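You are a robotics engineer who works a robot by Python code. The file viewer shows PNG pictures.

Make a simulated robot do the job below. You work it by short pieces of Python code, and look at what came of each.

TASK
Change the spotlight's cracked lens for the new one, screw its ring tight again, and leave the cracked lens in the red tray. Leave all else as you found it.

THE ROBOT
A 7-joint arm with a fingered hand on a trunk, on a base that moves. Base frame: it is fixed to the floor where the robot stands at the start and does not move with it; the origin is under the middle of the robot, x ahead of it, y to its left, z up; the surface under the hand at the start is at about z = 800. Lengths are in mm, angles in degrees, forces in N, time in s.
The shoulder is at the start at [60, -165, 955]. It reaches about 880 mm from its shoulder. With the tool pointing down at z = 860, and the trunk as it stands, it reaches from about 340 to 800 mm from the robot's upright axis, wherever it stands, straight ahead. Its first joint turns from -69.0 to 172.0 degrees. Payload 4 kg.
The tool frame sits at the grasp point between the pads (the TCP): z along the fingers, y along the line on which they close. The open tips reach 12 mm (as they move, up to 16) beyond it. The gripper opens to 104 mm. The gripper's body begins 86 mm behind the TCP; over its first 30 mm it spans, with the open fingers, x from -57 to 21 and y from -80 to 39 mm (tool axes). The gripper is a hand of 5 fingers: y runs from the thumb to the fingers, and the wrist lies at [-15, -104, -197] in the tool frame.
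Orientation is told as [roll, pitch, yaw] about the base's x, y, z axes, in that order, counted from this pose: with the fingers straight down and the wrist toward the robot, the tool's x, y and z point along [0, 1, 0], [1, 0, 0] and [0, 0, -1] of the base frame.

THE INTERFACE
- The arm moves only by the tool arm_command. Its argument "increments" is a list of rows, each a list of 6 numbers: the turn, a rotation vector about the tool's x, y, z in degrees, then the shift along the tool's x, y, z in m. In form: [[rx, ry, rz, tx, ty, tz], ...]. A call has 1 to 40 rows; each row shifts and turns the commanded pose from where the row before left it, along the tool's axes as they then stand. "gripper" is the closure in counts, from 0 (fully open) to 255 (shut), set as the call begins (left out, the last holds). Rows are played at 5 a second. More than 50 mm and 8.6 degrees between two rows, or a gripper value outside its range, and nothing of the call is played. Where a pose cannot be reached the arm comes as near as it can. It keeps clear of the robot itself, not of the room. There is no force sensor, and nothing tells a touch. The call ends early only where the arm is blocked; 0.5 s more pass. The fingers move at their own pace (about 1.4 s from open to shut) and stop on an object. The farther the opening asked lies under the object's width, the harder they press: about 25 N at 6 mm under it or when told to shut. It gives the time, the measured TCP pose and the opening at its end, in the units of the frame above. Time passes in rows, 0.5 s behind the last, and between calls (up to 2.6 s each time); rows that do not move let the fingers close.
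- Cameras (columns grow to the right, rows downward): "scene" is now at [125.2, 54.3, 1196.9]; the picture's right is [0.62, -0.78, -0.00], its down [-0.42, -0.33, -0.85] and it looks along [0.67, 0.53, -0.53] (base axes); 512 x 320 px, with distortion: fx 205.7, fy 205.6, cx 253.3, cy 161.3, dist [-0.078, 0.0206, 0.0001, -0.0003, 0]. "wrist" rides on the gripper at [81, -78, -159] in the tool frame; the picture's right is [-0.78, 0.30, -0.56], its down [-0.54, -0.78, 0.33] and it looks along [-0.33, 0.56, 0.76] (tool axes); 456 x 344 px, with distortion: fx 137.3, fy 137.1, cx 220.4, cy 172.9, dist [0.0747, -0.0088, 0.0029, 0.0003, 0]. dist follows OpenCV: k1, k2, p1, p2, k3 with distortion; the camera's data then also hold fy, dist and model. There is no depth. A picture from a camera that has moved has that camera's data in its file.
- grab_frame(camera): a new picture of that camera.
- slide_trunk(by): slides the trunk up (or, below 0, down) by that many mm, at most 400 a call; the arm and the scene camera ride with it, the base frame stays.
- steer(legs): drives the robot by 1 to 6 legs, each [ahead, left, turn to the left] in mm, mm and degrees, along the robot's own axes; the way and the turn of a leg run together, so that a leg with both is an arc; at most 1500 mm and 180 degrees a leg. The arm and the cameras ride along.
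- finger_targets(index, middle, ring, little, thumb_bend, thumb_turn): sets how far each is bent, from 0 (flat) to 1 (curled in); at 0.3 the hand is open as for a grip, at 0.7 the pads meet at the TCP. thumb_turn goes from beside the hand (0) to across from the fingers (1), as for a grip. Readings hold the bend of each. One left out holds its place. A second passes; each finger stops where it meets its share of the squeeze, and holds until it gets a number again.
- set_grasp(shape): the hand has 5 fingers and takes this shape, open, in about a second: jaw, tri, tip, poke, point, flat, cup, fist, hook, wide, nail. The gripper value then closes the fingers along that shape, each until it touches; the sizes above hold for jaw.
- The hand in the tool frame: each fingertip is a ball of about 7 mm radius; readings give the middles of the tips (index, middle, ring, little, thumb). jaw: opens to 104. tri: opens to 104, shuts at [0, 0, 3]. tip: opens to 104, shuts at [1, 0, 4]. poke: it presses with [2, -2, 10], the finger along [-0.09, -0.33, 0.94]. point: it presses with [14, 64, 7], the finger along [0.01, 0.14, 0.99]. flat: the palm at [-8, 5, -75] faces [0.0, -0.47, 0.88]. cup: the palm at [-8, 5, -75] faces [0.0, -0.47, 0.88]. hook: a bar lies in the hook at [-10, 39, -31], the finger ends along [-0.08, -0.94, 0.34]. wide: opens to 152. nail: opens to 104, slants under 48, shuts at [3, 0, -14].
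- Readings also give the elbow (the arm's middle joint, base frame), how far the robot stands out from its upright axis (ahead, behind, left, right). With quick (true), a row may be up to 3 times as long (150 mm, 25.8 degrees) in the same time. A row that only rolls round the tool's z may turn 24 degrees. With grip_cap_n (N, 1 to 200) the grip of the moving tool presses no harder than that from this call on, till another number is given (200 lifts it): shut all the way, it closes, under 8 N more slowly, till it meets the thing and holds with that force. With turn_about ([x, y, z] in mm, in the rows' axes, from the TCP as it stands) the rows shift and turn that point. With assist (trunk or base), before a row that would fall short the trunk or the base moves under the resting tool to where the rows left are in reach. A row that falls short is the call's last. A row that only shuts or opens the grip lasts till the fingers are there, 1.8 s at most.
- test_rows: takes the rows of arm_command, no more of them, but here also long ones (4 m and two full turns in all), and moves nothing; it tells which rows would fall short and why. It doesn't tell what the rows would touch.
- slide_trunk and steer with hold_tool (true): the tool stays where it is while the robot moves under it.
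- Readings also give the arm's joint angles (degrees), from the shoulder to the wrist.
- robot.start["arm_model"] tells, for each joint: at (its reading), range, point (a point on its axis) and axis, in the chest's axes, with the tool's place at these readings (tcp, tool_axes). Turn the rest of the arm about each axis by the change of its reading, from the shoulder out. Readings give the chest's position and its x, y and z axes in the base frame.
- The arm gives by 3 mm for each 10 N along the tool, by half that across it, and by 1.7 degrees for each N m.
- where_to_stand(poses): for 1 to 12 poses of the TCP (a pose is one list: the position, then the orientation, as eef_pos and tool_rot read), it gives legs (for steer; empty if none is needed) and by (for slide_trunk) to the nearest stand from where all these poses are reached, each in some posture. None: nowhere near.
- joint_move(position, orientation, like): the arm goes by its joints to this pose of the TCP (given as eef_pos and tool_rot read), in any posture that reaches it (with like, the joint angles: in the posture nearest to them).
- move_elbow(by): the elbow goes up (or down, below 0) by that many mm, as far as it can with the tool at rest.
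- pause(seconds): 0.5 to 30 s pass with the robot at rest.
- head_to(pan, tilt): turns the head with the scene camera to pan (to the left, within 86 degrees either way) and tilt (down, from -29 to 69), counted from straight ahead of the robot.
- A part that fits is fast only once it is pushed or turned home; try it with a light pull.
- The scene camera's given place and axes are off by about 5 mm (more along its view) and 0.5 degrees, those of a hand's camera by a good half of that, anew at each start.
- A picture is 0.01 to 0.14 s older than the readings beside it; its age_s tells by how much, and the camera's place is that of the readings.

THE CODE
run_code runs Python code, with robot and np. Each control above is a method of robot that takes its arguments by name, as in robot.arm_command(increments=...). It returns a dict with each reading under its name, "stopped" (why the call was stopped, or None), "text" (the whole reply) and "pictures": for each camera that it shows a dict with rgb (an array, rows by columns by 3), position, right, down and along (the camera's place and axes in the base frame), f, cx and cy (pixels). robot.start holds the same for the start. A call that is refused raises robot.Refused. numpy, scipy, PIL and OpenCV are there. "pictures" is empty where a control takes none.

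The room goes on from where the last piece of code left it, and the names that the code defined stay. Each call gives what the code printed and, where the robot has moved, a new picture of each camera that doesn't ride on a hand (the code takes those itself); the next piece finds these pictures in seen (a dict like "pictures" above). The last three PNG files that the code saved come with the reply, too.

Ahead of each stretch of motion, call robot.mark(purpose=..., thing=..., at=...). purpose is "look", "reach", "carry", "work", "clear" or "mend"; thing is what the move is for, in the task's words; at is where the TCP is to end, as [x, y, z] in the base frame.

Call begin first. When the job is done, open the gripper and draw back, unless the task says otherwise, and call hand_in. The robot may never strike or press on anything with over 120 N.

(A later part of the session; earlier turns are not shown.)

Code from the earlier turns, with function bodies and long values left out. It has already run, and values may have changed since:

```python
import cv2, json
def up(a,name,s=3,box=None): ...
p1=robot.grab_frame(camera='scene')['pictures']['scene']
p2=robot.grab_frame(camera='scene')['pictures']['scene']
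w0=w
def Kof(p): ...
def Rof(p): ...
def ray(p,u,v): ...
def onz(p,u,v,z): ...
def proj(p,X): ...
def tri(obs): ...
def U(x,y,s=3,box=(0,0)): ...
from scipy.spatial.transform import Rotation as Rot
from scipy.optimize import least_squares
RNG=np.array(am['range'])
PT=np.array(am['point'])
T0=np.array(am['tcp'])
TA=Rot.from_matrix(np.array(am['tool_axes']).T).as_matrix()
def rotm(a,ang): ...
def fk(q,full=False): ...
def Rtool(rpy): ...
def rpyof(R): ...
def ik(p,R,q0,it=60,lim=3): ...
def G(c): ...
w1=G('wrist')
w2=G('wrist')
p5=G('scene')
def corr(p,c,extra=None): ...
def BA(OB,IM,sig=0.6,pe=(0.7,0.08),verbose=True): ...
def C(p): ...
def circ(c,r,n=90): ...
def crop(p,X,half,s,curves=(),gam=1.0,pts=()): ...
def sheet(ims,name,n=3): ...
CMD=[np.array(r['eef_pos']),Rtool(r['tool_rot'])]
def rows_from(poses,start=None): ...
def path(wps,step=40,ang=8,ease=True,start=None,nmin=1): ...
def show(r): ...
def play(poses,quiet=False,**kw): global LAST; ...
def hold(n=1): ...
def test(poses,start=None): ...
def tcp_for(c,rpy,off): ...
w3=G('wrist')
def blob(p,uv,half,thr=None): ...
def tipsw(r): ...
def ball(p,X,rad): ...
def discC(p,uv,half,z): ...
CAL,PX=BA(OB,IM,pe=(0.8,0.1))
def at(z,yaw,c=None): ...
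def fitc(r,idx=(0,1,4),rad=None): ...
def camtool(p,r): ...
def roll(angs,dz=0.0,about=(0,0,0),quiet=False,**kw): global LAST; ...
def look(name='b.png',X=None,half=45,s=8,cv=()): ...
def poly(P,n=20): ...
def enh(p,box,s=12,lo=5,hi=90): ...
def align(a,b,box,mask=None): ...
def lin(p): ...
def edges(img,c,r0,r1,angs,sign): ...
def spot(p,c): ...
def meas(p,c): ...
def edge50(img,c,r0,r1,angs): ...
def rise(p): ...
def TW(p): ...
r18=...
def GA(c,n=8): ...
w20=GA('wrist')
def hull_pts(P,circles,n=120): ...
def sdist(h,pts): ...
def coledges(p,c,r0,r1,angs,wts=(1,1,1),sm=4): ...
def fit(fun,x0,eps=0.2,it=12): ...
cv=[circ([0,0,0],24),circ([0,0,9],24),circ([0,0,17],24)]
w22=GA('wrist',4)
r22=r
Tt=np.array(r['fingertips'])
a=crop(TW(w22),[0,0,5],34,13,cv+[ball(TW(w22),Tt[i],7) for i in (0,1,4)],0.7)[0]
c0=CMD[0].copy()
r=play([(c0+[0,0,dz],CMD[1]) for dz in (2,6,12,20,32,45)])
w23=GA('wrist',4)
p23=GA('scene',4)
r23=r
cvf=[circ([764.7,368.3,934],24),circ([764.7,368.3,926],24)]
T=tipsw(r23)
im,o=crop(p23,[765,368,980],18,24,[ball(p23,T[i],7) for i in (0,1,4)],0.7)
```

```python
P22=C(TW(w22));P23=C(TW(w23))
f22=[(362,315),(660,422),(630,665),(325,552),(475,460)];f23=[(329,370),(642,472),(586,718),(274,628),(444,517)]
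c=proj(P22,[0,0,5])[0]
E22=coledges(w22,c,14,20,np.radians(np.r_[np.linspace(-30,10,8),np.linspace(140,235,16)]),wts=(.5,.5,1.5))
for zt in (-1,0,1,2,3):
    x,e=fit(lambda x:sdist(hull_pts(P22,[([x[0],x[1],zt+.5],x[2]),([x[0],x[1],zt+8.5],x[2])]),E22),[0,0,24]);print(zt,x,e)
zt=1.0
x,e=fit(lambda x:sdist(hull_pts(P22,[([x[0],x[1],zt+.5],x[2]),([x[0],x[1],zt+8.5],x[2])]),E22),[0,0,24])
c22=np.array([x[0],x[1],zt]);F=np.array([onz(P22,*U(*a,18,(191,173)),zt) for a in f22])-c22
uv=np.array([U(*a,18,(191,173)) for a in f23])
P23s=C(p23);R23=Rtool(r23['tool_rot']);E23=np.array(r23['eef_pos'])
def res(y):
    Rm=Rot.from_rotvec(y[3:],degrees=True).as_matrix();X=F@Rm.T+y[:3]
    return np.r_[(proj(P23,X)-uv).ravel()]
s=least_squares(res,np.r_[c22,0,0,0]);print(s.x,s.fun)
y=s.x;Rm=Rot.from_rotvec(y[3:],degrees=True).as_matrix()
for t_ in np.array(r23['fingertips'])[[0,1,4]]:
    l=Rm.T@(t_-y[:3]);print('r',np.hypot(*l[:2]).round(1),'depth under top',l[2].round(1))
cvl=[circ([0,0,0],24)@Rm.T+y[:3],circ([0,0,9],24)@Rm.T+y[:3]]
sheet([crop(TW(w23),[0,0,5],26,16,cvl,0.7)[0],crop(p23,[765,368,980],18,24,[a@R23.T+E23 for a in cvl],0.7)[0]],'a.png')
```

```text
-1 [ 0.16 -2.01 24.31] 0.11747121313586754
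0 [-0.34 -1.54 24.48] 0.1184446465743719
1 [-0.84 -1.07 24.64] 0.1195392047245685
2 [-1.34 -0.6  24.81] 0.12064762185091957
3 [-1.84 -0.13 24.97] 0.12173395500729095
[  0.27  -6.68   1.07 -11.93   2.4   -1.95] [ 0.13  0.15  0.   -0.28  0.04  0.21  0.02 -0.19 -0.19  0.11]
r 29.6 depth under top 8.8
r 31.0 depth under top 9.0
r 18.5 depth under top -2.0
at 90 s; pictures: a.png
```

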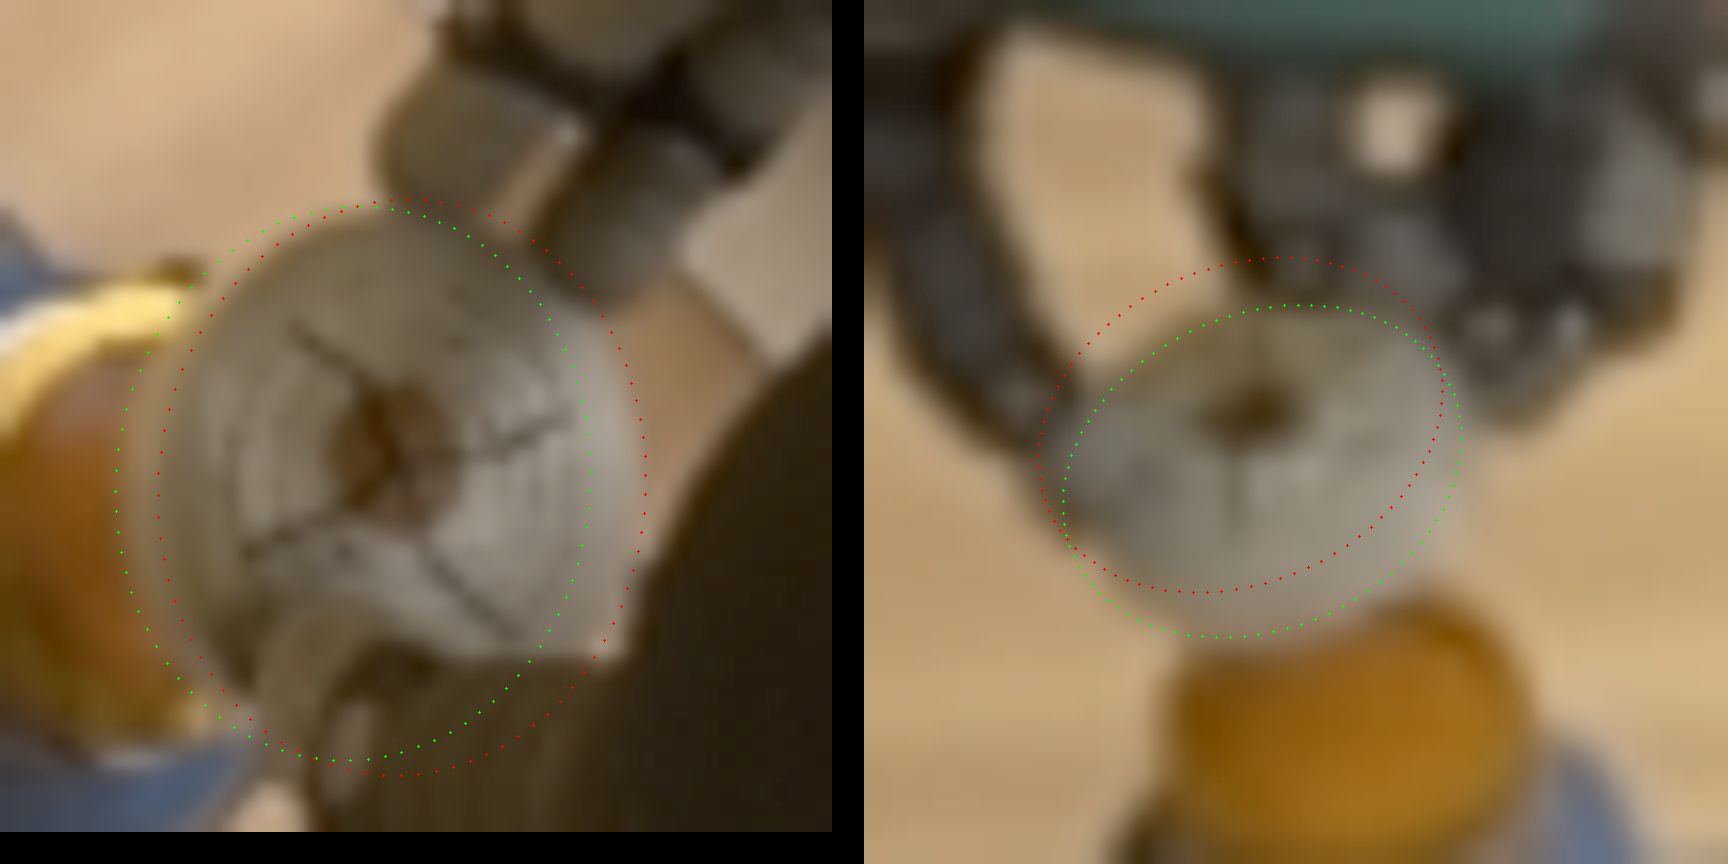

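```python
rr=robot.grab_frame(camera='wrist');print(rr['text'],rr.get('clock'))
w24=GA('wrist',4);print(align(w23,w24,(205,190,228,212)))
print(np.linalg.norm(PT[3]-PT[1]),np.linalg.norm(PT[5]-PT[3]),TA.T@(PT[5]-T0),TA.T@(PT[6]-T0))
# tray corners from several views
trA=tri([(C(w2),*U(668,190,10,(150,165))),(C(w1),*U(508,300,8,(120,100))),(C(w20),*U(644,270))])
print(trA)
up(w20['rgb'],'a.png',12,(205,75,275,130))
def segd(a,b,c,d,n=25):
    A=np.linspace(a,b,n)[:,None];B=np.linspace(c,d,60)[None];return np.linalg.norm(A-B,axis=2).min()
BD=np.vstack([np.linspace(PX['TL']*s+PX['BL']*(1-s),PX['TR']*s+PX['BR']*(1-s),50) for s in np.linspace(0,1,20)])
def chest(base,z):
    h=np.radians(base[2]);Rc=np.array([[np.cos(h),-np.sin(h),0],[np.sin(h),np.cos(h),0],[0,0,1]]);return np.array([base[0],base[1],z])+Rc@[3,-3,0],Rc
def armpts(q,base,z):
    o,Rc=chest(base,z);p,R,pts,_=fk(q,True);return o+Rc@p,Rc@R,pts@Rc.T+o
def clear(q,base,z):
    p,R,pts=armpts(q,base,z);out=[]
    for a,b,rad in [(pts[1],pts[3],62),(pts[3],pts[3],62),(pts[3],pts[5],42),(pts[5],pts[5],52),(pts[5],p+R@[-15,-40,-100],45),(p+R@[81,-78,-159],pts[6],25)]:
        out.append(np.linalg.norm(np.linspace(a,b,15)[:,None]-BD[None],axis=2).min()-rad)
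    return np.array(out)
def ikw(p,R,q0,base,z):
    o,Rc=chest(base,z);return ik(Rc.T@(np.array(p)-o),Rc.T@R,q0)
qn=np.array(r23['joint angles']);B1=[224.9,455.5,-10.4];print(armpts(qn,B1,1171)[0],clear(qn,B1,1171))
for base,z in [(B1,1171),([237,307,-10.4],1171),([237,307,-10.4],1250),([222,228,-10.4],1171),([222,228,-10.4],1250),([222,228,-10.4],1300)]:
  for yaw in (-60,-70,-80,-90):
    for tilt in (0,12):
        R=Rtool([0,0,yaw])@Rot.from_rotvec([-tilt,0,0],degrees=True).as_matrix()
        q,ok=ikw([855,-108,818],R,qn,base,z)
        print(base,z,yaw,tilt,ok,q.round(),clear(q,base,z).round(),armpts(q,base,z)[2][5].round())
```

```text
taken None
[0.0, -0.03, 1.0]
340.5533878850716 320.5966001067385 [ -15.05 -104.47 -197.17] [ -15.06  -71.41 -153.27]
(array([936.14, -67.19, 820.49]), [array([ 0.12, -0.21]), array([-0.09,  0.09]), array([0.1 , 0.22])])
[762.61 371.18 990.37] [173.05 173.05 168.01 248.16 169.46 229.84]
[224.9, 455.5, -10.4] 1171 -60 0 True [  84.   36. -120.   39. -104.   47. -109.] [141. 141. -37.  58.  65. 123.] [ 790.  -25. 1015.]
[224.9, 455.5, -10.4] 1171 -60 12 True [  88.   37. -129.   52. -125.   46.  -83.] [154. 154. -32.  53.  60. 117.] [770.   8. 989.]
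[224.9, 455.5, -10.4] 1171 -70 0 True [  83.   32. -119.   33. -104.   53. -102.] [126. 126. -30.  71.  78. 131.] [ 805.  -15. 1015.]
[224.9, 455.5, -10.4] 1171 -70 12 True [  86.   33. -127.   46. -121.   54.  -80.] [136. 136. -31.  70.  77. 130.] [792.  22. 989.]
[224.9, 455.5, -10.4] 1171 -80 0 True [  81.   26. -117.   22. -102.   59.  -99.] [104. 104. -31.  87.  94. 141.] [ 822.   -8. 1015.]
[224.9, 455.5, -10.4] 1171 -80 12 True [  83.   28. -125.   36. -116.   60.  -79.] [113. 113. -34.  91.  98. 144.] [815.  30. 989.]
[224.9, 455.5, -10.4] 1171 -90 0 False [  76.   15. -116.    5.  -97.   63. -103.] [ 72.  72. -33. 106. 113. 157.] [ 838.   22. 1000.]
[224.9, 455.5, -10.4] 1171 -90 12 True [  77.   17. -122.   13. -110.   64.  -85.] [ 78.  78. -32. 111. 118. 158.] [840.  35. 989.]
[237, 307, -10.4] 1171 -60 0 True [  91.   35. -123.   69. -118.   60.  -79.] [136. 136. -38.  58.  65. 123.] [ 790.  -25. 1015.]
[237, 307, -10.4] 1171 -60 12 True [  93.   33. -130.   75. -132.   64.  -63.] [131. 131. -39.  53.  60. 117.] [770.   8. 989.]
[237, 307, -10.4] 1171 -70 0 True [  90.   32. -122.   65. -115.   66.  -73.] [124. 124. -29.  72.  79. 131.] [ 805.  -15. 1015.]
[237, 307, -10.4] 1171 -70 12 True [  91.   29. -129.   69. -126.   71.  -60.] [117. 117. -33.  71.  78. 130.] [792.  21. 989.]
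[237, 307, -10.4] 1171 -80 0 True [  89.   29. -122.   59. -112.   72.  -68.] [111. 111. -28.  87.  94. 141.] [ 822.   -8. 1015.]
[237, 307, -10.4] 1171 -80 12 True [  89.   25. -127.   62. -120.   76.  -58.] [101. 101. -31.  90.  97. 144.] [815.  30. 989.]
[237, 307, -10.4] 1171 -90 0 True [  88.   25. -121.   53. -108.   77.  -64.] [ 98.  98. -26. 103. 110. 151.] [ 840.   -4. 1015.]
[237, 307, -10.4] 1171 -90 12 True [  87.   20. -126.   53. -114.   81.  -57.] [ 85.  85. -32. 111. 118. 159.] [840.  35. 989.]
[237, 307, -10.4] 1250 -60 0 True [  83.   30. -125.   59. -120.   53.  -76.] [143. 143. -26.  58.  65. 123.] [ 790.  -25. 1015.]
[237, 307, -10.4] 1250 -60 12 True [  83.   27. -132.   64. -134.   58.  -59.] [138. 138. -37.  53.  60. 117.] [770.   9. 989.]
[237, 307, -10.4] 1250 -70 0 True [  81.   27. -124.   54. -116.   59.  -71.] [132. 132. -19.  71.  78. 131.] [ 805.  -15. 1015.]
[237, 307, -10.4] 1250 -70 12 True [  82.   24. -131.   58. -127.   64.  -57.] [125. 125. -32.  71.  78. 130.] [792.  21. 989.]
[237, 307, -10.4] 1250 -80 0 True [  80.   24. -123.   48. -112.   65.  -68.] [120. 120. -17.  86.  93. 141.] [ 822.   -8. 1015.]
[237, 307, -10.4] 1250 -80 12 True [  80.   19. -129.   50. -121.   70.  -57.] [110. 110. -29.  90.  97. 144.] [815.  30. 989.]
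[237, 307, -10.4] 1250 -90 0 True [  78.   19. -121.   40. -108.   70.  -65.] [106. 106. -14. 103. 110. 151.] [ 840.   -4. 1015.]
[237, 307, -10.4] 1250 -90 12 True [  77.   14. -127.   38. -114.   74.  -58.] [ 93.  93. -28. 111. 118. 159.] [840.  35. 989.]
[222, 228, -10.4] 1171 -60 0 True [  91.   27. -122.   69. -118.   66.  -73.] [120. 120. -34.  58.  65. 123.] [ 790.  -25. 1015.]
[222, 228, -10.4] 1171 -60 12 True [  92.   24. -129.   74. -129.   70.  -59.] [115. 115. -36.  53.  60. 117.] [770.   9. 989.]
[222, 228, -10.4] 1171 -70 0 True [  90.   24. -121.   65. -114.   72.  -68.] [110. 110. -30.  72.  79. 131.] [ 805.  -15. 1015.]
[222, 228, -10.4] 1171 -70 12 True [  90.   20. -127.   68. -123.   76.  -57.] [102. 102. -38.  71.  78. 130.] [792.  21. 989.]
[222, 228, -10.4] 1171 -80 0 True [  89.   21. -120.   59. -111.   77.  -63.] [ 99.  99. -25.  87.  94. 141.] [ 822.   -8. 1015.]
[222, 228, -10.4] 1171 -80 12 True [  89.   16. -126.   60. -117.   82.  -55.] [ 89.  89. -37.  91.  98. 144.] [815.  30. 989.]
[222, 228, -10.4] 1171 -90 0 True [  87.   17. -120.   52. -107.   81.  -59.] [ 88.  88. -25. 103. 110. 151.] [ 840.   -3. 1015.]
[222, 228, -10.4] 1171 -90 12 True [  86.   12. -125.   50. -112.   86.  -54.] [ 76.  76. -32. 111. 118. 158.] [840.  35. 989.]
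[222, 228, -10.4] 1250 -60 0 True [  82.   23. -124.   60. -120.   59.  -70.] [132. 132. -25.  58.  65. 123.] [ 790.  -25. 1015.]
[222, 228, -10.4] 1250 -60 12 True [  83.   19. -131.   64. -131.   65.  -56.] [126. 126. -37.  53.  60. 117.] [770.   8. 989.]
[222, 228, -10.4] 1250 -70 0 True [  81.   19. -123.   55. -116.   65.  -66.] [122. 122. -18.  72.  79. 131.] [ 805.  -15. 1015.]
[222, 228, -10.4] 1250 -70 12 True [  81.   15. -130.   56. -124.   70.  -55.] [114. 114. -34.  71.  78. 130.] [792.  21. 989.]
[222, 228, -10.4] 1250 -80 0 True [  80.   16. -122.   48. -112.   70.  -63.] [112. 112. -16.  87.  94. 141.] [ 822.   -8. 1015.]
[222, 228, -10.4] 1250 -80 12 True [  79.   11. -128.   47. -118.   75.  -54.] [101. 101. -27.  91.  98. 144.] [815.  30. 989.]
[222, 228, -10.4] 1250 -90 0 True [  78.   12. -121.   39. -108.   75.  -60.] [100. 100. -15. 103. 110. 151.] [ 840.   -3. 1015.]
[222, 228, -10.4] 1250 -90 12 True [  75.    5. -127.   33. -112.   79.  -56.] [ 88.  88. -30. 111. 118. 159.] [840.  35. 989.]
[222, 228, -10.4] 1300 -60 0 True [  76.   19. -125.   51. -120.   55.  -71.] [140. 140. -20.  58.  65. 123.] [ 790.  -25. 1015.]
[222, 228, -10.4] 1300 -60 12 True [  76.   15. -132.   54. -132.   60.  -55.] [134. 134. -40.  53.  60. 117.] [770.   8. 989.]
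[222, 228, -10.4] 1300 -70 0 True [  75.   15. -124.   45. -116.   60.  -67.] [131. 131. -15.  71.  78. 131.] [ 805.  -15. 1015.]
[222, 228, -10.4] 1300 -70 12 True [  74.   11. -130.   46. -125.   65.  -55.] [122. 122. -31.  70.  77. 130.] [792.  21. 989.]
[222, 228, -10.4] 1300 -80 0 True [  73.   11. -122.   36. -112.   65.  -65.] [119. 119. -14.  87.  94. 141.] [ 822.   -8. 1015.]
[222, 228, -10.4] 1300 -80 12 True [  71.    6. -128.   33. -118.   70.  -57.] [110. 110. -30.  90.  97. 144.] [815.  30. 989.]
[222, 228, -10.4] 1300 -90 0 True [  69.    5. -120.   21. -107.   69.  -66.] [107. 107. -15. 103. 110. 151.] [ 840.   -4. 1015.]
[222, 228, -10.4] 1300 -90 12 False [  65.   -4. -127.   10. -111.   72.  -64.] [ 99.  99. -41. 107. 114. 154.] [836.  35. 991.]
at 90 s; pictures: a.png
```

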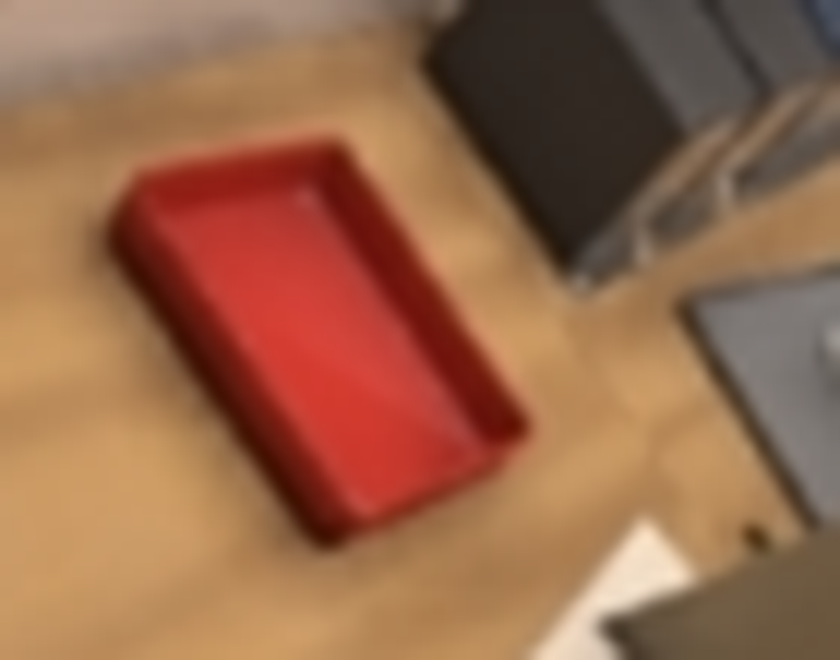

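```python
# mics, base marks, tripod feet
print('mic1',tri([(C(p1),*U(940,297)),(C(p2),*U(191,345)),(C(p5),*U(1222,262))]))
print('mic2',tri([(C(p1),*U(1024,297)),(C(p2),*U(300,320)),(C(p5),*U(1290,260))]))
print('estop',tri([(C(w0),*U(27,865)),(C(w1),*U(105,828))]))
print('led',tri([(C(w0),*U(232,897)),(C(w1),*U(259,858))]))
for n,uv in [('a',(697,412)),('b',(700,322)),('c',(735,326))]: print('tripod w3',onz(C(w3),*U(*uv),10))
for uv in [(780,820),(828,788)]: print('tripod w20',onz(C(w20),*U(*uv),10))
print('shelf2 edge',[onz(C(p1),*U(*uv),803) for uv in [(920,607),(1480,603)]],[onz(C(p2),*U(*uv),803) for uv in [(338,683),(690,480)]])
print('chamfer',onz(C(p1),*U(932,650),803),onz(C(p2),*U(368,712),803))
print('hostbox',onz(C(w20),*U(575,290,12,(205,75)),803),onz(C(w20),*U(420,60,12,(205,75)),803))
for x,y in [(135,178),(340,135),(532,430),(352,520)]: print('trayrim',onz(C(w20),*U(x,y,12,(205,75)),821))
up(w1['rgb'],'a.png',8,(0,245,120,344))
up(w0['rgb'],'b.png',8,(0,245,120,344))
```

```text
mic1 (array([ 833.95, -354.59, 1019.77]), [array([-0.13, -0.04]), array([0.18, 0.23]), array([ 0.15, -0.16])])
mic2 (array([ 813.57, -452.58, 1020.91]), [array([-0.43,  0.4 ]), array([0.18, 0.09]), array([ 0.48, -0.46])])
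estop (array([134.92, 105.34, 296.35]), [array([0.03, 0.15]), array([-0.02, -0.11])])
led (array([ 123.92, -109.34,  237.28]), [array([0.47, 0.07]), array([-0.36, -0.06])])
tripod w3 [-540.66  -85.47   10.  ]
tripod w3 [-882.36 -523.36   10.  ]
tripod w3 [-1151.51  -491.14    10.  ]
tripod w20 [-346.65  117.24   10.  ]
tripod w20 [-527.46  -66.53   10.  ]
shelf2 edge [array([ 547.8, -241.7,  803. ]), array([ 446.01, -806.35,  803.  ])] [array([ 550.54, -242.44,  803.  ]), array([ 457.31, -657.1 ,  803.  ])]
chamfer [ 493.49 -230.81  803.  ] [ 501.22 -234.69  803.  ]
hostbox [ 803.62 -307.52  803.  ] [ 914.16 -330.23  803.  ]
trayrim [934.7  -75.82 821.  ]
trayrim [ 906.58 -198.29  821.  ]
trayrim [ 783.98 -166.08  821.  ]
trayrim [812.77 -38.49 821.  ]
at 90 s; pictures: a.png, b.png
```

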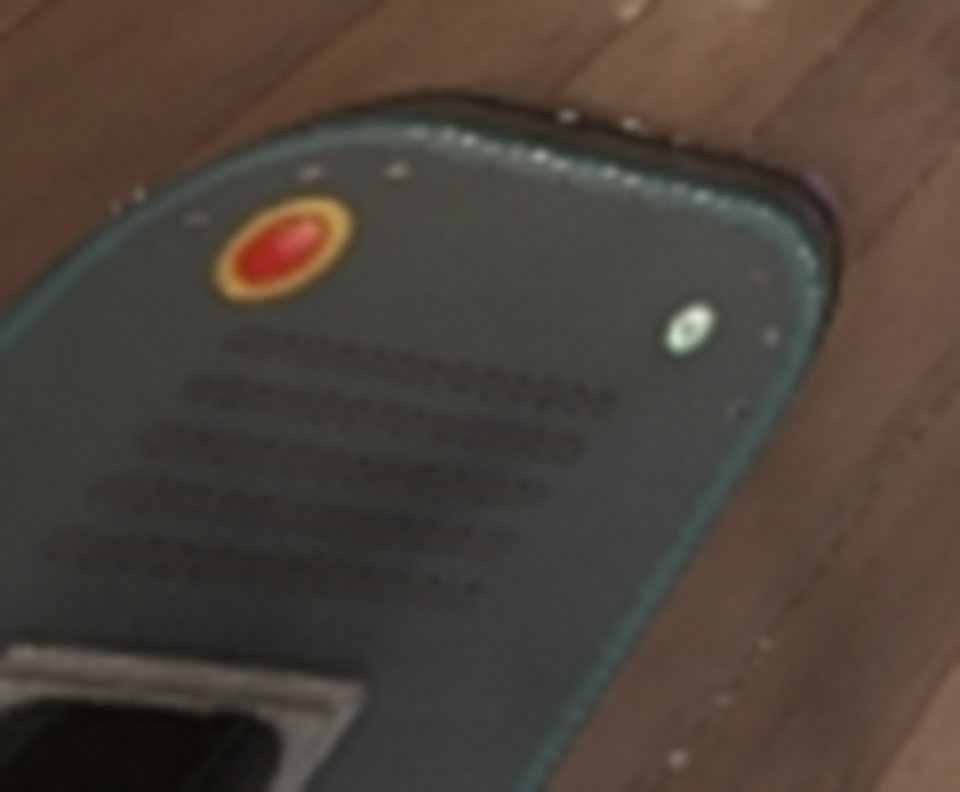

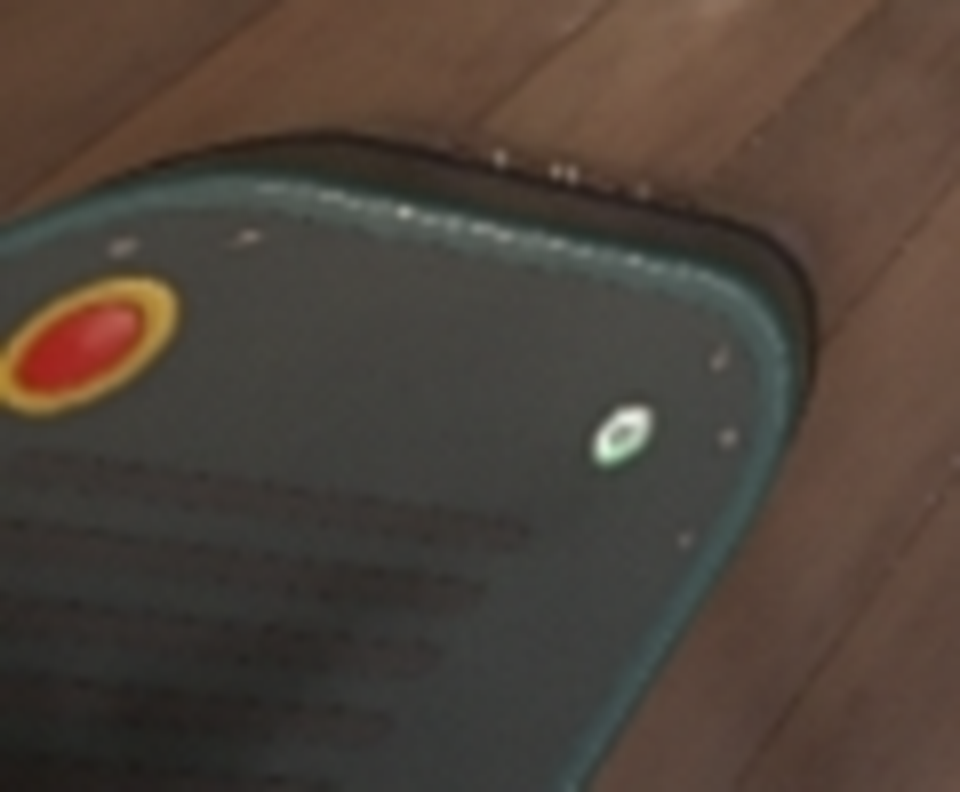

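```python
for uv in [(0,325),(130,210),(280,130),(420,110),(600,145),(770,195),(825,260),(825,330),(700,530),(550,785)]:
    a=onz(C(w1),*U(*uv,8,(0,245)),265);print(a[:2],np.hypot(*a[:2]).round())
for uv in [(450,92),(650,135),(810,180),(838,260)]:
    a=onz(C(w1),*U(*uv,8,(0,245)),100);print('low',a[:2],np.hypot(*a[:2]).round())
EX=np.array([0.9834,-0.1813]);EY=np.array([0.1813,0.9834]);E0=np.array([428.4,-137.9])
MIC=np.vstack([np.linspace([815,-352,1025],[870,-358,1000],5),np.linspace([795,-450,1025],[850,-456,1000],5)])
def support(head,rho=90):
    a=np.radians(head+10.45);return (240-rho)*(abs(np.cos(a))+abs(np.sin(a)))+rho
def swivels(p,R,base,z,q0,n=14):
    o,Rc=chest(base,z);pl=Rc.T@(np.array(p)-o);Rl=Rc.T@R
    q,ok=ik(pl,Rl,q0)
    if not ok: return []
    out=[q]
    for sg in (1,-1):
        qq=q.copy();prev=None
        for k in range(n):
            pp,RR,pts,axs=fk(qq,True);J=np.vstack([np.cross(axs,pp-pts).T/300,axs.T]);nv=np.linalg.svd(J)[2][-1]
            if prev is None: nv=nv*np.sign(nv[2])*sg
            elif nv@prev<0: nv=-nv
            prev=nv;q2=qq+10*nv
            if (q2<RNG[:,0]+4).any() or (q2>RNG[:,1]-4).any(): break
            qq,ok=ik(pl,Rl,q2,10)
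            if not ok:break
            out.append(qq)
    return out
import time,itertools
t0=time.time();resu=[]
for head,ey,z,yaw,tilt in itertools.product((-10.4,35,60,79.6),(0,150),(1250,1350),(-100,-70,-40),(0,12)):
    cen=E0-EX*(support(head)+35)+EY*ey;base=[cen[0],cen[1],head]
    R=Rtool([0,0,yaw])@Rot.from_rotvec([tilt,0,0],degrees=True).as_matrix()
    q0=np.array([80,20+head+10,-122,55,-112,65,-65.])
    qs=swivels([865,-118,820],R,base,z,q0,8)
    if qs:
        cl=[clear(q,base,z).min() for q in qs];k=int(np.argmax(cl));resu.append((cl[k],head,ey,z,yaw,tilt,qs[k].round(),np.round(base)))
print(time.time()-t0)
for h in (-10.4,35,60,79.6):
    for x in sorted([a for a in resu if a[1]==h],key=lambda a:-a[0])[:6]: print(x)
```

```text
[ 78.15 188.15] 204.0
[132.06 182.7 ] 225.0
[178.73 155.43] 237.0
[202.   105.06] 228.0
[205.8   7.9] 206.0
[ 201.76 -101.07] 226.0
[ 176.14 -158.02] 237.0
[ 142.19 -184.98] 233.0
[  42.45 -187.93] 193.0
[ -63.89 -195.29] 205.0
low [192.4  123.55] 229.0
low [195.81  -3.52] 196.0
low [ 193.3  -121.92] 229.0
low [ 151.66 -176.31] 233.0
8.212095975875854
(np.float64(0.3621242491851433), -10.4, 150, 1250, -40, 12, array([  86.,   -0., -143.,   41.,  -78.,   45., -101.]), array([185.,  59., -10.]))
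(np.float64(-7.134024908187513), -10.4, 150, 1250, -70, 12, array([  80.,   -7., -142.,   25.,  -74.,   62.,  -82.]), array([185.,  59., -10.]))
(np.float64(-21.09265670087789), -10.4, 150, 1250, -40, 0, array([  86.,    2., -138.,   53., -109.,   49.,  -77.]), array([185.,  59., -10.]))
(np.float64(-22.913995528985094), -10.4, 150, 1250, -70, 0, array([  79.,   -9., -141.,   28.,  -90.,   66.,  -70.]), array([185.,  59., -10.]))
(np.float64(-26.313963659209247), -10.4, 150, 1350, -40, 0, array([  67.,   -6., -138.,   24., -105.,   41.,  -87.]), array([185.,  59., -10.]))
(np.float64(26.380633605685972), 35, 150, 1250, -100, 12, array([  83.,   51., -136.,   42.,  -74.,   68.,  -53.]), array([124.,  71.,  35.]))
(np.float64(25.57740669445407), 35, 150, 1350, -70, 12, array([  68.,   45., -137.,   33.,  -72.,   47.,  -78.]), array([124.,  71.,  35.]))
(np.float64(23.595008308397865), 35, 150, 1250, -70, 12, array([  89.,   57., -140.,   56.,  -87.,   55.,  -69.]), array([124.,  71.,  35.]))
(np.float64(23.282421478886775), 35, 150, 1350, -40, 12, array([  72.,   50., -140.,   43.,  -80.,   31.,  -97.]), array([124.,  71.,  35.]))
(np.float64(13.121560334813744), 35, 150, 1250, -40, 12, array([  89.,   63., -136.,   63.,  -98.,   44.,  -92.]), array([124.,  71.,  35.]))
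(np.float64(12.610792112774561), 35, 0, 1250, -70, 12, array([  84.,   35., -142.,   38.,  -72.,   61.,  -69.]), array([ 97., -77.,  35.]))
(np.float64(59.18462244119941), 60, 150, 1350, -100, 12, array([  57.,   69., -142.,   40.,  -46.,   48.,  -60.]), array([144.,  67.,  60.]))
(np.float64(51.87015811853426), 60, 150, 1350, -70, 12, array([  63.,   75., -142.,   52.,  -68.,   33.,  -70.]), array([144.,  67.,  60.]))
(np.float64(44.08910835590849), 60, 150, 1250, -100, 12, array([  90.,   90., -139.,   60.,  -84.,   64.,  -47.]), array([144.,  67.,  60.]))
(np.float64(43.92292189161584), 60, 150, 1350, -100, 0, array([  54.,   62., -142.,   32.,  -53.,   57.,  -52.]), array([144.,  67.,  60.]))
(np.float64(43.3661691786847), 60, 0, 1350, -70, 12, array([  68.,   61., -142.,   44.,  -68.,   45.,  -64.]), array([117., -81.,  60.]))
(np.float64(42.84940375333733), 60, 0, 1250, -100, 12, array([  84.,   71., -136.,   51.,  -75.,   69.,  -41.]), array([117., -81.,  60.]))
(np.float64(78.89131036379263), 79.6, 150, 1250, -100, 12, array([  38.,  104., -124.,   69.,  -51.,   40.,  -56.]), array([185.,  59.,  80.]))
(np.float64(74.43848208642132), 79.6, 0, 1350, -100, 12, array([  54.,   78., -143.,   49.,  -39.,   45.,  -50.]), array([158., -88.,  80.]))
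(np.float64(73.75660464187862), 79.6, 150, 1250, -100, 0, array([  30.,  100., -114.,   68.,  -64.,   50.,  -42.]), array([185.,  59.,  80.]))
(np.float64(72.28401186121246), 79.6, 150, 1350, -100, 0, array([   9.,   81., -104.,   49.,  -49.,   45.,  -49.]), array([185.,  59.,  80.]))
(np.float64(70.32158270532348), 79.6, 0, 1250, -100, 12, array([ 30.,  98., -95.,  67., -68.,  57., -38.]), array([158., -88.,  80.]))
(np.float64(64.12910364349689), 79.6, 150, 1250, -70, 12, array([  32.,  106., -122.,   77.,  -65.,   23.,  -69.]), array([185.,  59.,  80.]))
at 90 s; pictures: none, as the robot has not moved
```

```python
OBST=np.vstack([BD,MIC])
def clear(q,base,z,full=False):
    p,R,pts=armpts(q,base,z);out=[]
    for a,b,rad in [(pts[1],pts[3],62),(pts[3],pts[3],65),(pts[3],pts[5],45),(pts[5],pts[5],55),(pts[5],p+R@[-15,-20,-100],48),(p+R@[81,-78,-159],pts[6],28),(p+R@[-10,40,-60],p+R@[-10,40,-30],35)]:
        L=np.linspace(a,b,15);d=np.linalg.norm(L[:,None]-OBST[None],axis=2).min()-rad
        d=min(d,(525-(L[:,:2]-E0)@EX).min()-rad);out.append(d)
    return np.array(out)
t0=time.time();resu=[]
for head,ey,z,yaw,tilt in itertools.product((20,35,50,65),(50,150,250),(1171,1260,1350),(-100,-80,-55),(0,10)):
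    cen=E0-EX*(275)+EY*ey;base=[cen[0],cen[1],head]
    R=Rtool([0,0,yaw])@Rot.from_rotvec([tilt,0,0],degrees=True).as_matrix()
    q0=np.array([80,20+head+10,-122,55,-112,65,-65.])
    qs=swivels([865,-118,820],R,base,z,q0,8)
    if qs:
        cl=[clear(q,base,z).min() for q in qs];k=int(np.argmax(cl));resu.append((round(cl[k]),round(cl[0]),head,ey,z,yaw,tilt,qs[k].round(),np.round(base)))
print(time.time()-t0)
for h in (20,35,50,65):
  for tl in (0,10):
    for x in sorted([a for a in resu if a[2]==h and a[6]==tl],key=lambda a:-a[0])[:5]: print(x)
```

```text
24.867984771728516
(23, 12, 20, 150, 1260, -80, 0, array([  88.,   33., -142.,   61.,  -95.,   68.,  -43.]), array([185.,  59.,  20.]))
(23, 17, 20, 150, 1350, -80, 0, array([  73.,   25., -141.,   42.,  -90.,   61.,  -48.]), array([185.,  59.,  20.]))
(23, 14, 20, 250, 1260, -80, 0, array([  88.,   47., -138.,   68., -106.,   66.,  -46.]), array([203., 158.,  20.]))
(23, 23, 20, 250, 1350, -80, 0, array([  68.,   42., -122.,   50., -111.,   62.,  -50.]), array([203., 158.,  20.]))
(15, -5, 20, 150, 1171, -80, 0, array([ 100.,   38., -141.,   72.,  -96.,   76.,  -45.]), array([185.,  59.,  20.]))
(33, 23, 20, 150, 1350, -55, 10, array([  78.,   34., -143.,   55.,  -97.,   42.,  -65.]), array([185.,  59.,  20.]))
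(32, 24, 20, 250, 1350, -55, 10, array([  76.,   47., -137.,   58., -104.,   39.,  -70.]), array([203., 158.,  20.]))
(28, 14, 20, 150, 1260, -55, 10, array([  92.,   42., -143.,   70., -101.,   51.,  -64.]), array([185.,  59.,  20.]))
(25, 12, 20, 50, 1260, -55, 10, array([  89.,   29., -139.,   61.,  -94.,   55.,  -63.]), array([167., -39.,  20.]))
(24, 16, 20, 50, 1350, -55, 10, array([  75.,   22., -139.,   43.,  -90.,   49.,  -68.]), array([167., -39.,  20.]))
(24, 19, 35, 150, 1350, -55, 0, array([  77.,   53., -142.,   68., -119.,   49.,  -43.]), array([185.,  59.,  35.]))
(23, 21, 35, 50, 1260, -80, 0, array([  88.,   42., -140.,   62.,  -93.,   71.,  -39.]), array([167., -39.,  35.]))
(23, 23, 35, 50, 1350, -80, 0, array([  66.,   37., -119.,   43., -104.,   70.,  -44.]), array([167., -39.,  35.]))
(23, 23, 35, 150, 1260, -80, 0, array([  80.,   61., -121.,   72., -112.,   75.,  -41.]), array([185.,  59.,  35.]))
(23, 23, 35, 150, 1350, -80, 0, array([  67.,   51., -122.,   55., -108.,   65.,  -41.]), array([185.,  59.,  35.]))
(36, 24, 35, 50, 1260, -55, 10, array([  93.,   51., -142.,   73., -101.,   55.,  -57.]), array([167., -39.,  35.]))
(36, 32, 35, 50, 1350, -55, 10, array([  78.,   42., -142.,   58.,  -95.,   45.,  -57.]), array([167., -39.,  35.]))
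(36, 36, 35, 150, 1350, -55, 10, array([  69.,   60., -123.,   65., -113.,   47.,  -61.]), array([185.,  59.,  35.]))
(36, 36, 35, 250, 1350, -55, 10, array([  67.,   69., -125.,   65., -113.,   39.,  -66.]), array([203., 158.,  35.]))
(29, 22, 35, 150, 1260, -55, 10, array([  92.,   67., -137.,   79., -111.,   54.,  -61.]), array([185.,  59.,  35.]))
(29, 27, 50, 250, 1350, -55, 0, array([  69.,   79., -142.,   72., -128.,   36.,  -37.]), array([203., 158.,  50.]))
(28, 25, 50, 50, 1350, -55, 0, array([  76.,   59., -143.,   68., -112.,   50.,  -39.]), array([167., -39.,  50.]))
(28, 27, 50, 150, 1350, -55, 0, array([  72.,   72., -138.,   73., -123.,   46.,  -38.]), array([185.,  59.,  50.]))
(23, 23, 50, 50, 1260, -80, 0, array([  87.,   65., -136.,   71., -101.,   72.,  -36.]), array([167., -39.,  50.]))
(23, 23, 50, 50, 1350, -80, 0, array([  65.,   57., -123.,   54., -100.,   65.,  -38.]), array([167., -39.,  50.]))
(36, 36, 50, 50, 1350, -55, 10, array([  77.,   63., -141.,   66., -102.,   42.,  -52.]), array([167., -39.,  50.]))
(36, 36, 50, 150, 1350, -55, 10, array([  72.,   75., -136.,   69., -109.,   37.,  -54.]), array([185.,  59.,  50.]))
(36, 23, 50, 250, 1260, -55, 10, array([  18.,   98.,  -77.,   81., -110.,   38.,  -66.]), array([203., 158.,  50.]))
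(36, 36, 50, 250, 1350, -55, 10, array([  63.,   82., -134.,   67., -108.,   28.,  -60.]), array([203., 158.,  50.]))
(35, 31, 50, 50, 1260, -55, 10, array([  92.,   76., -137.,   80., -110.,   58.,  -56.]), array([167., -39.,  50.]))
(35, 35, 65, 250, 1350, -55, 0, array([  51.,   86., -144.,   70., -130.,   22.,  -19.]), array([203., 158.,  65.]))
(34, 34, 65, 150, 1350, -55, 0, array([  65.,   84., -144.,   74., -122.,   36.,  -30.]), array([185.,  59.,  65.]))
(31, 31, 65, 50, 1350, -55, 0, array([  68.,   77., -138.,   71., -115.,   45.,  -35.]), array([167., -39.,  65.]))
(31, 12, 65, 250, 1260, -55, 0, array([  14.,  103.,  -99.,   85., -127.,   27.,  -30.]), array([203., 158.,  65.]))
(28, 16, 65, 150, 1260, -55, 0, array([  14.,  101.,  -83.,   88., -121.,   43.,  -38.]), array([185.,  59.,  65.]))
(36, 34, 65, 50, 1260, -55, 10, array([  65.,   96., -113.,   82., -111.,   54.,  -57.]), array([167., -39.,  65.]))
(36, 36, 65, 50, 1350, -55, 10, array([  70.,   80., -139.,   68., -101.,   36.,  -50.]), array([167., -39.,  65.]))
(36, -6, 65, 150, 1171, -55, 10, array([ 19., 115., -84.,  92., -96.,  37., -64.]), array([185.,  59.,  65.]))
(36, 30, 65, 150, 1260, -55, 10, array([  64.,  105., -120.,   83., -111.,   43.,  -61.]), array([185.,  59.,  65.]))
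(36, 36, 65, 150, 1350, -55, 10, array([  65.,   86., -144.,   70., -102.,   25.,  -51.]), array([185.,  59.,  65.]))
at 90 s; pictures: none, as the robot has not moved
```

```python
robot.mark(purpose="mend", thing="cracked lens", at=[622,318,822])
pl=path([([705,348,988],[0,0,-52]),([640,325,930],[0,0,-20]),([622,318,865],[0,0,-8]),([622,318,826],[0,0,-8])],step=30,ang=6.5)
t=test(pl+[(np.array([622,318,808.]),Rtool([0,0,-8]))])
q,ok=ikw([622,318,810],Rtool([0,0,-8]),np.array(r18['joint angles']),B1,1171);print(q,ok,clear(q,B1,1171))
if 'every row is in reach' in t:
    r=play(pl)
    w25=GA('wrist',4);p25=GA('scene',2);r25=r
    print(align(w23,w25,(205,190,228,212)))
    sheet([crop(TW(w23),[0,0,5],30,15,[],0.7)[0],crop(TW(w25),[0,0,5],30,15,[],0.7)[0]],'a.png')
```

```text
every row is in reach
fingertips at the last pose, as now bent (base frame): [[646.0, 324.0, 804.0], [644.0, 306.0, 804.0], [613.0, 294.0, 873.0], [612.0, 282.0, 879.0], [597.0, 322.0, 805.0]]
[  86.99   39.85 -123.38  130.94 -155.17   73.73  -70.93] True [161.01 158.01 120.52 123.08  55.57 111.32  79.68]
t 92.7 stop None pos [622.8, 317.0, 825.7] rot [0.3, 0.2, -8.0] gap 34.0 | cmd [622. 318. 826.] [ 0.  0. -8.]
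   q [92.3, 37.8, -127.1, 132.2, -153.1, 72.8, -67.4] elbow [494.3, 38.8, 1177.7] tips [[8.7, 22.9, 3.5], [-8.6, 24.2, 4.2], [-25.4, -5.0, -64.5], [-37.0, -4.9, -71.3], [-0.1, -25.2, 2.9]]
[-0.18, -0.32, 0.55]
at 93 s; pictures: scene, a.png
```

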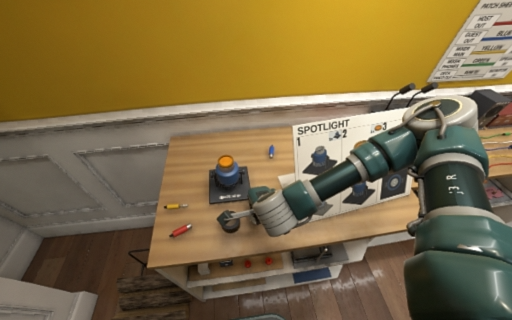

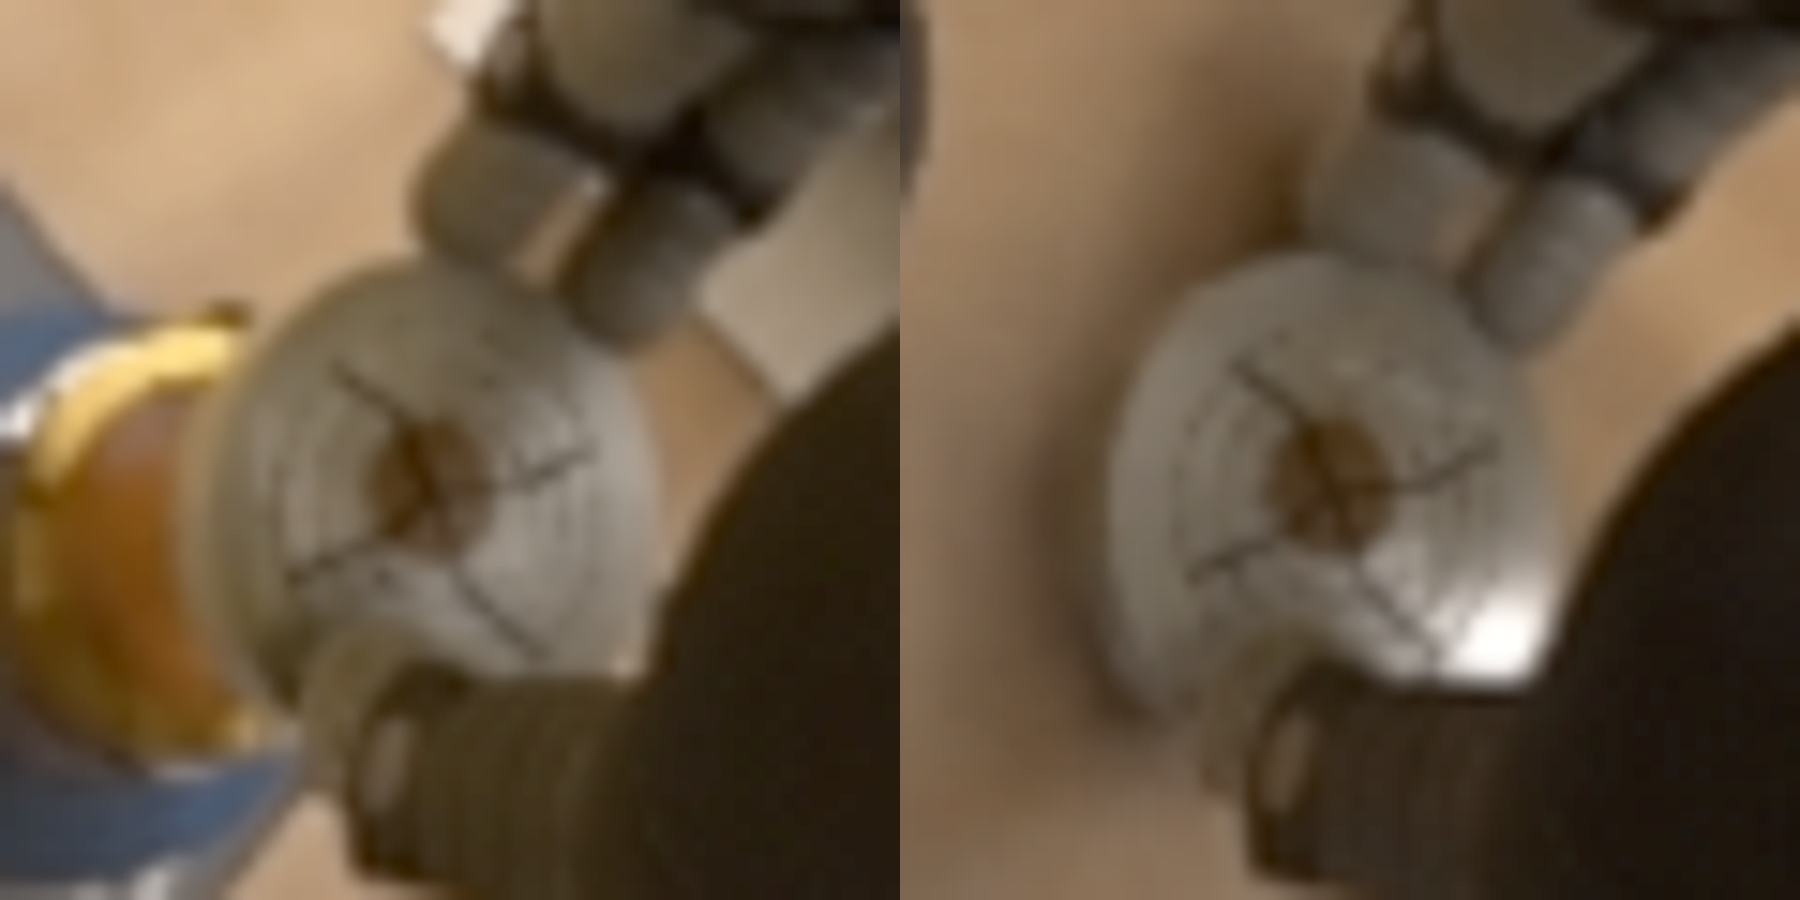

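```python
r=play([(np.array([622,318,z]),CMD[1]) for z in (823,820.5,819.5)])
r=play(hold(2),gripper=95)
w26=GA('wrist',4);r26=r
P=C(TW(w26))
cv=[circ([0,-4,9],24),circ([0,-4,18],24)]
sheet([crop(TW(w26),[0,0,10],30,15,[],0.7)[0],crop(TW(w26),[0,0,10],30,15,cv,0.7)[0]],'a.png')
```

```text
t 93.8 stop None pos [622.1, 317.2, 821.3] rot [0.4, 0.3, -8.0] gap 34.0 | cmd [622.  318.  819.5] [ 0.  0. -8.]
   q [91.5, 37.5, -127.3, 131.5, -153.7, 72.5, -67.2] elbow [496.2, 39.4, 1172.3] tips [[8.7, 22.9, 3.5], [-8.6, 24.2, 4.2], [-25.4, -5.0, -64.5], [-37.0, -4.9, -71.3], [-0.1, -25.2, 2.9]]
t 95.5 stop None pos [622.3, 318.3, 818.6] rot [-0.1, 0.0, -8.0] gap 65.5 | cmd [622.  318.  819.5] [ 0.  0. -8.]
   q [91.3, 37.1, -127.4, 131.5, -154.0, 73.3, -67.0] elbow [496.8, 40.7, 1171.4] tips [[9.4, 40.7, 3.2], [-7.9, 40.0, 3.3], [-25.2, -6.6, -56.2], [-37.3, -7.9, -63.2], [0.1, -40.9, 2.8]]
at 96 s; pictures: scene, a.png
```

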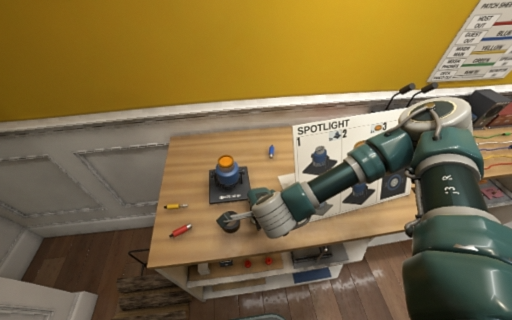

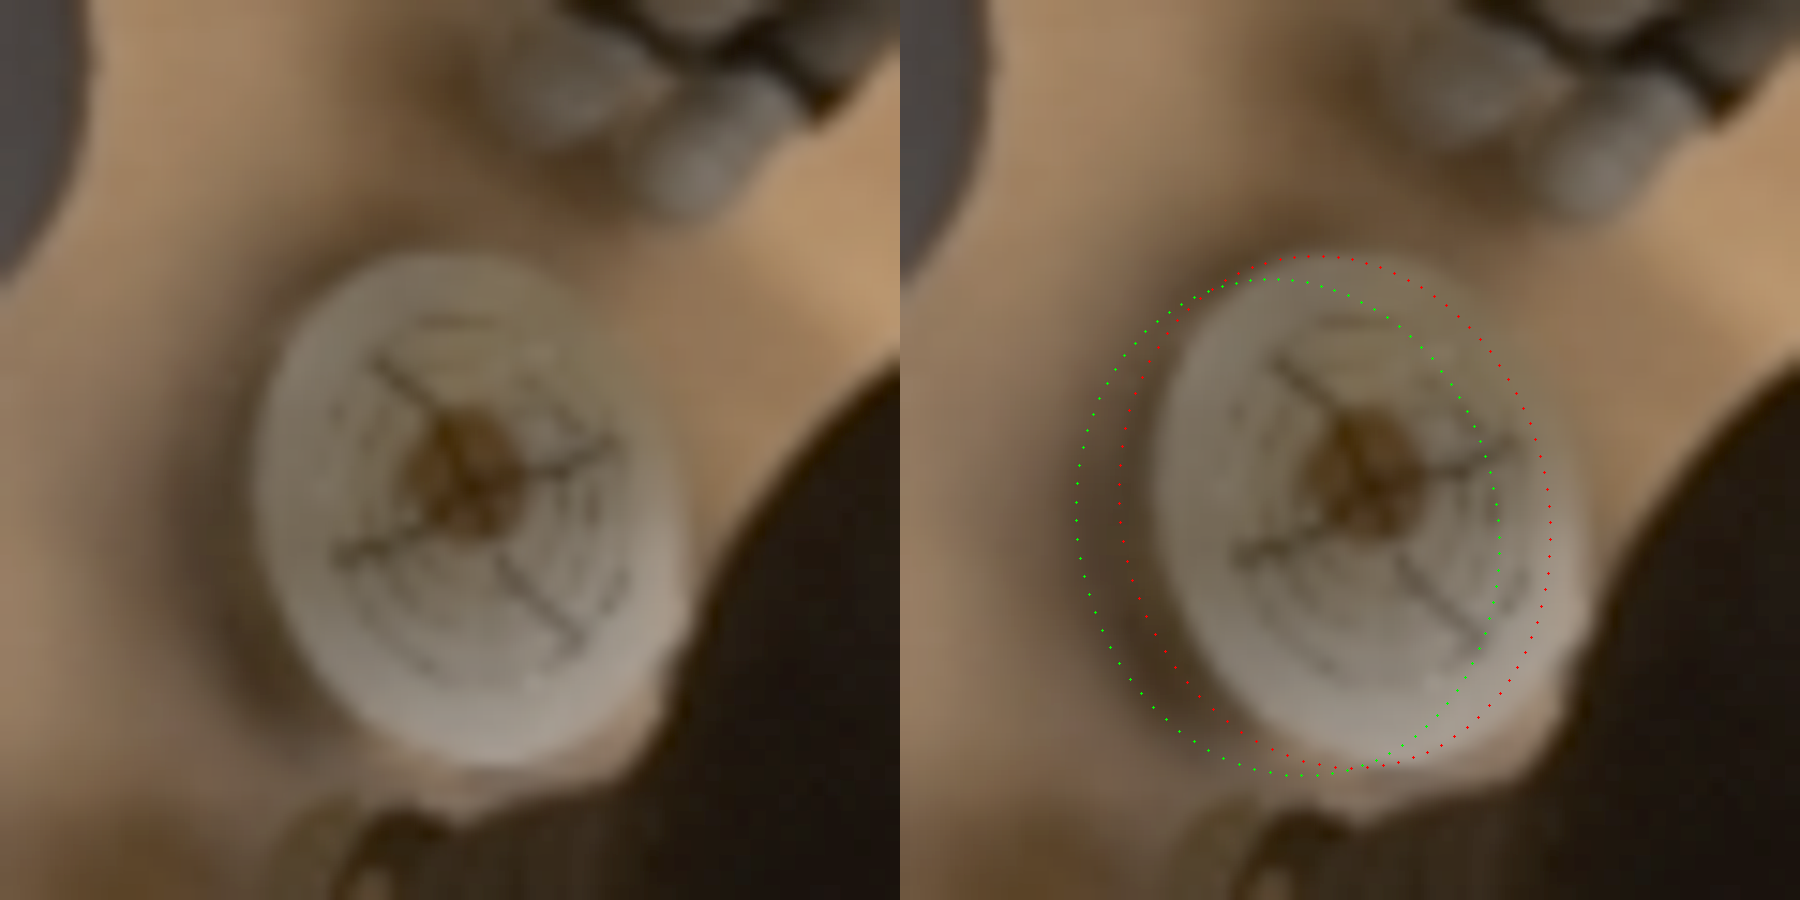

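```python
c=proj(P,[-3,-5.5,9])[0]
E=coledges(w26,c,11.5,20,np.radians(np.linspace(0,360,48,endpoint=False)),wts=(0.3,.3,1.5))
a=w26['rgb'].astype(float);m=a[...,2]/(a[...,0]+1)
E_b=edges(m,c,11.5,20,np.radians(np.linspace(-100,-5,16)),-1)
E_a=edges(a.mean(2),c,11.5,20,np.radians(np.linspace(100,250,24)),-1)
E=np.vstack([E_a,E_b])
for zt in (3,5,7,9,11):
    x,e=fit(lambda x:sdist(hull_pts(P,[([x[0],x[1],zt],x[2])]),E),[0,0,24]);print(zt,x,e)
im,(x0,y0)=crop(TW(w26),[0,0,10],30,15,[],0.7)
for a_ in (E-[x0,y0]+.5)*15: cv2.circle(im,(int(a_[0]),int(a_[1])),2,(255,0,0),-1)
sheet([im],'a.png')
up(w26['rgb'],'b.png',3)
```

```text
3 [-0.33 -4.51 23.6 ] 0.0988036927943628
5 [-1.32 -3.58 23.89] 0.09880226281940384
7 [-2.31 -2.66 24.18] 0.09880428257514118
9 [-3.3  -1.74 24.46] 0.09882780947811778
11 [-4.3  -0.82 24.75] 0.09882947248991625
at 96 s; pictures: a.png, b.png
```

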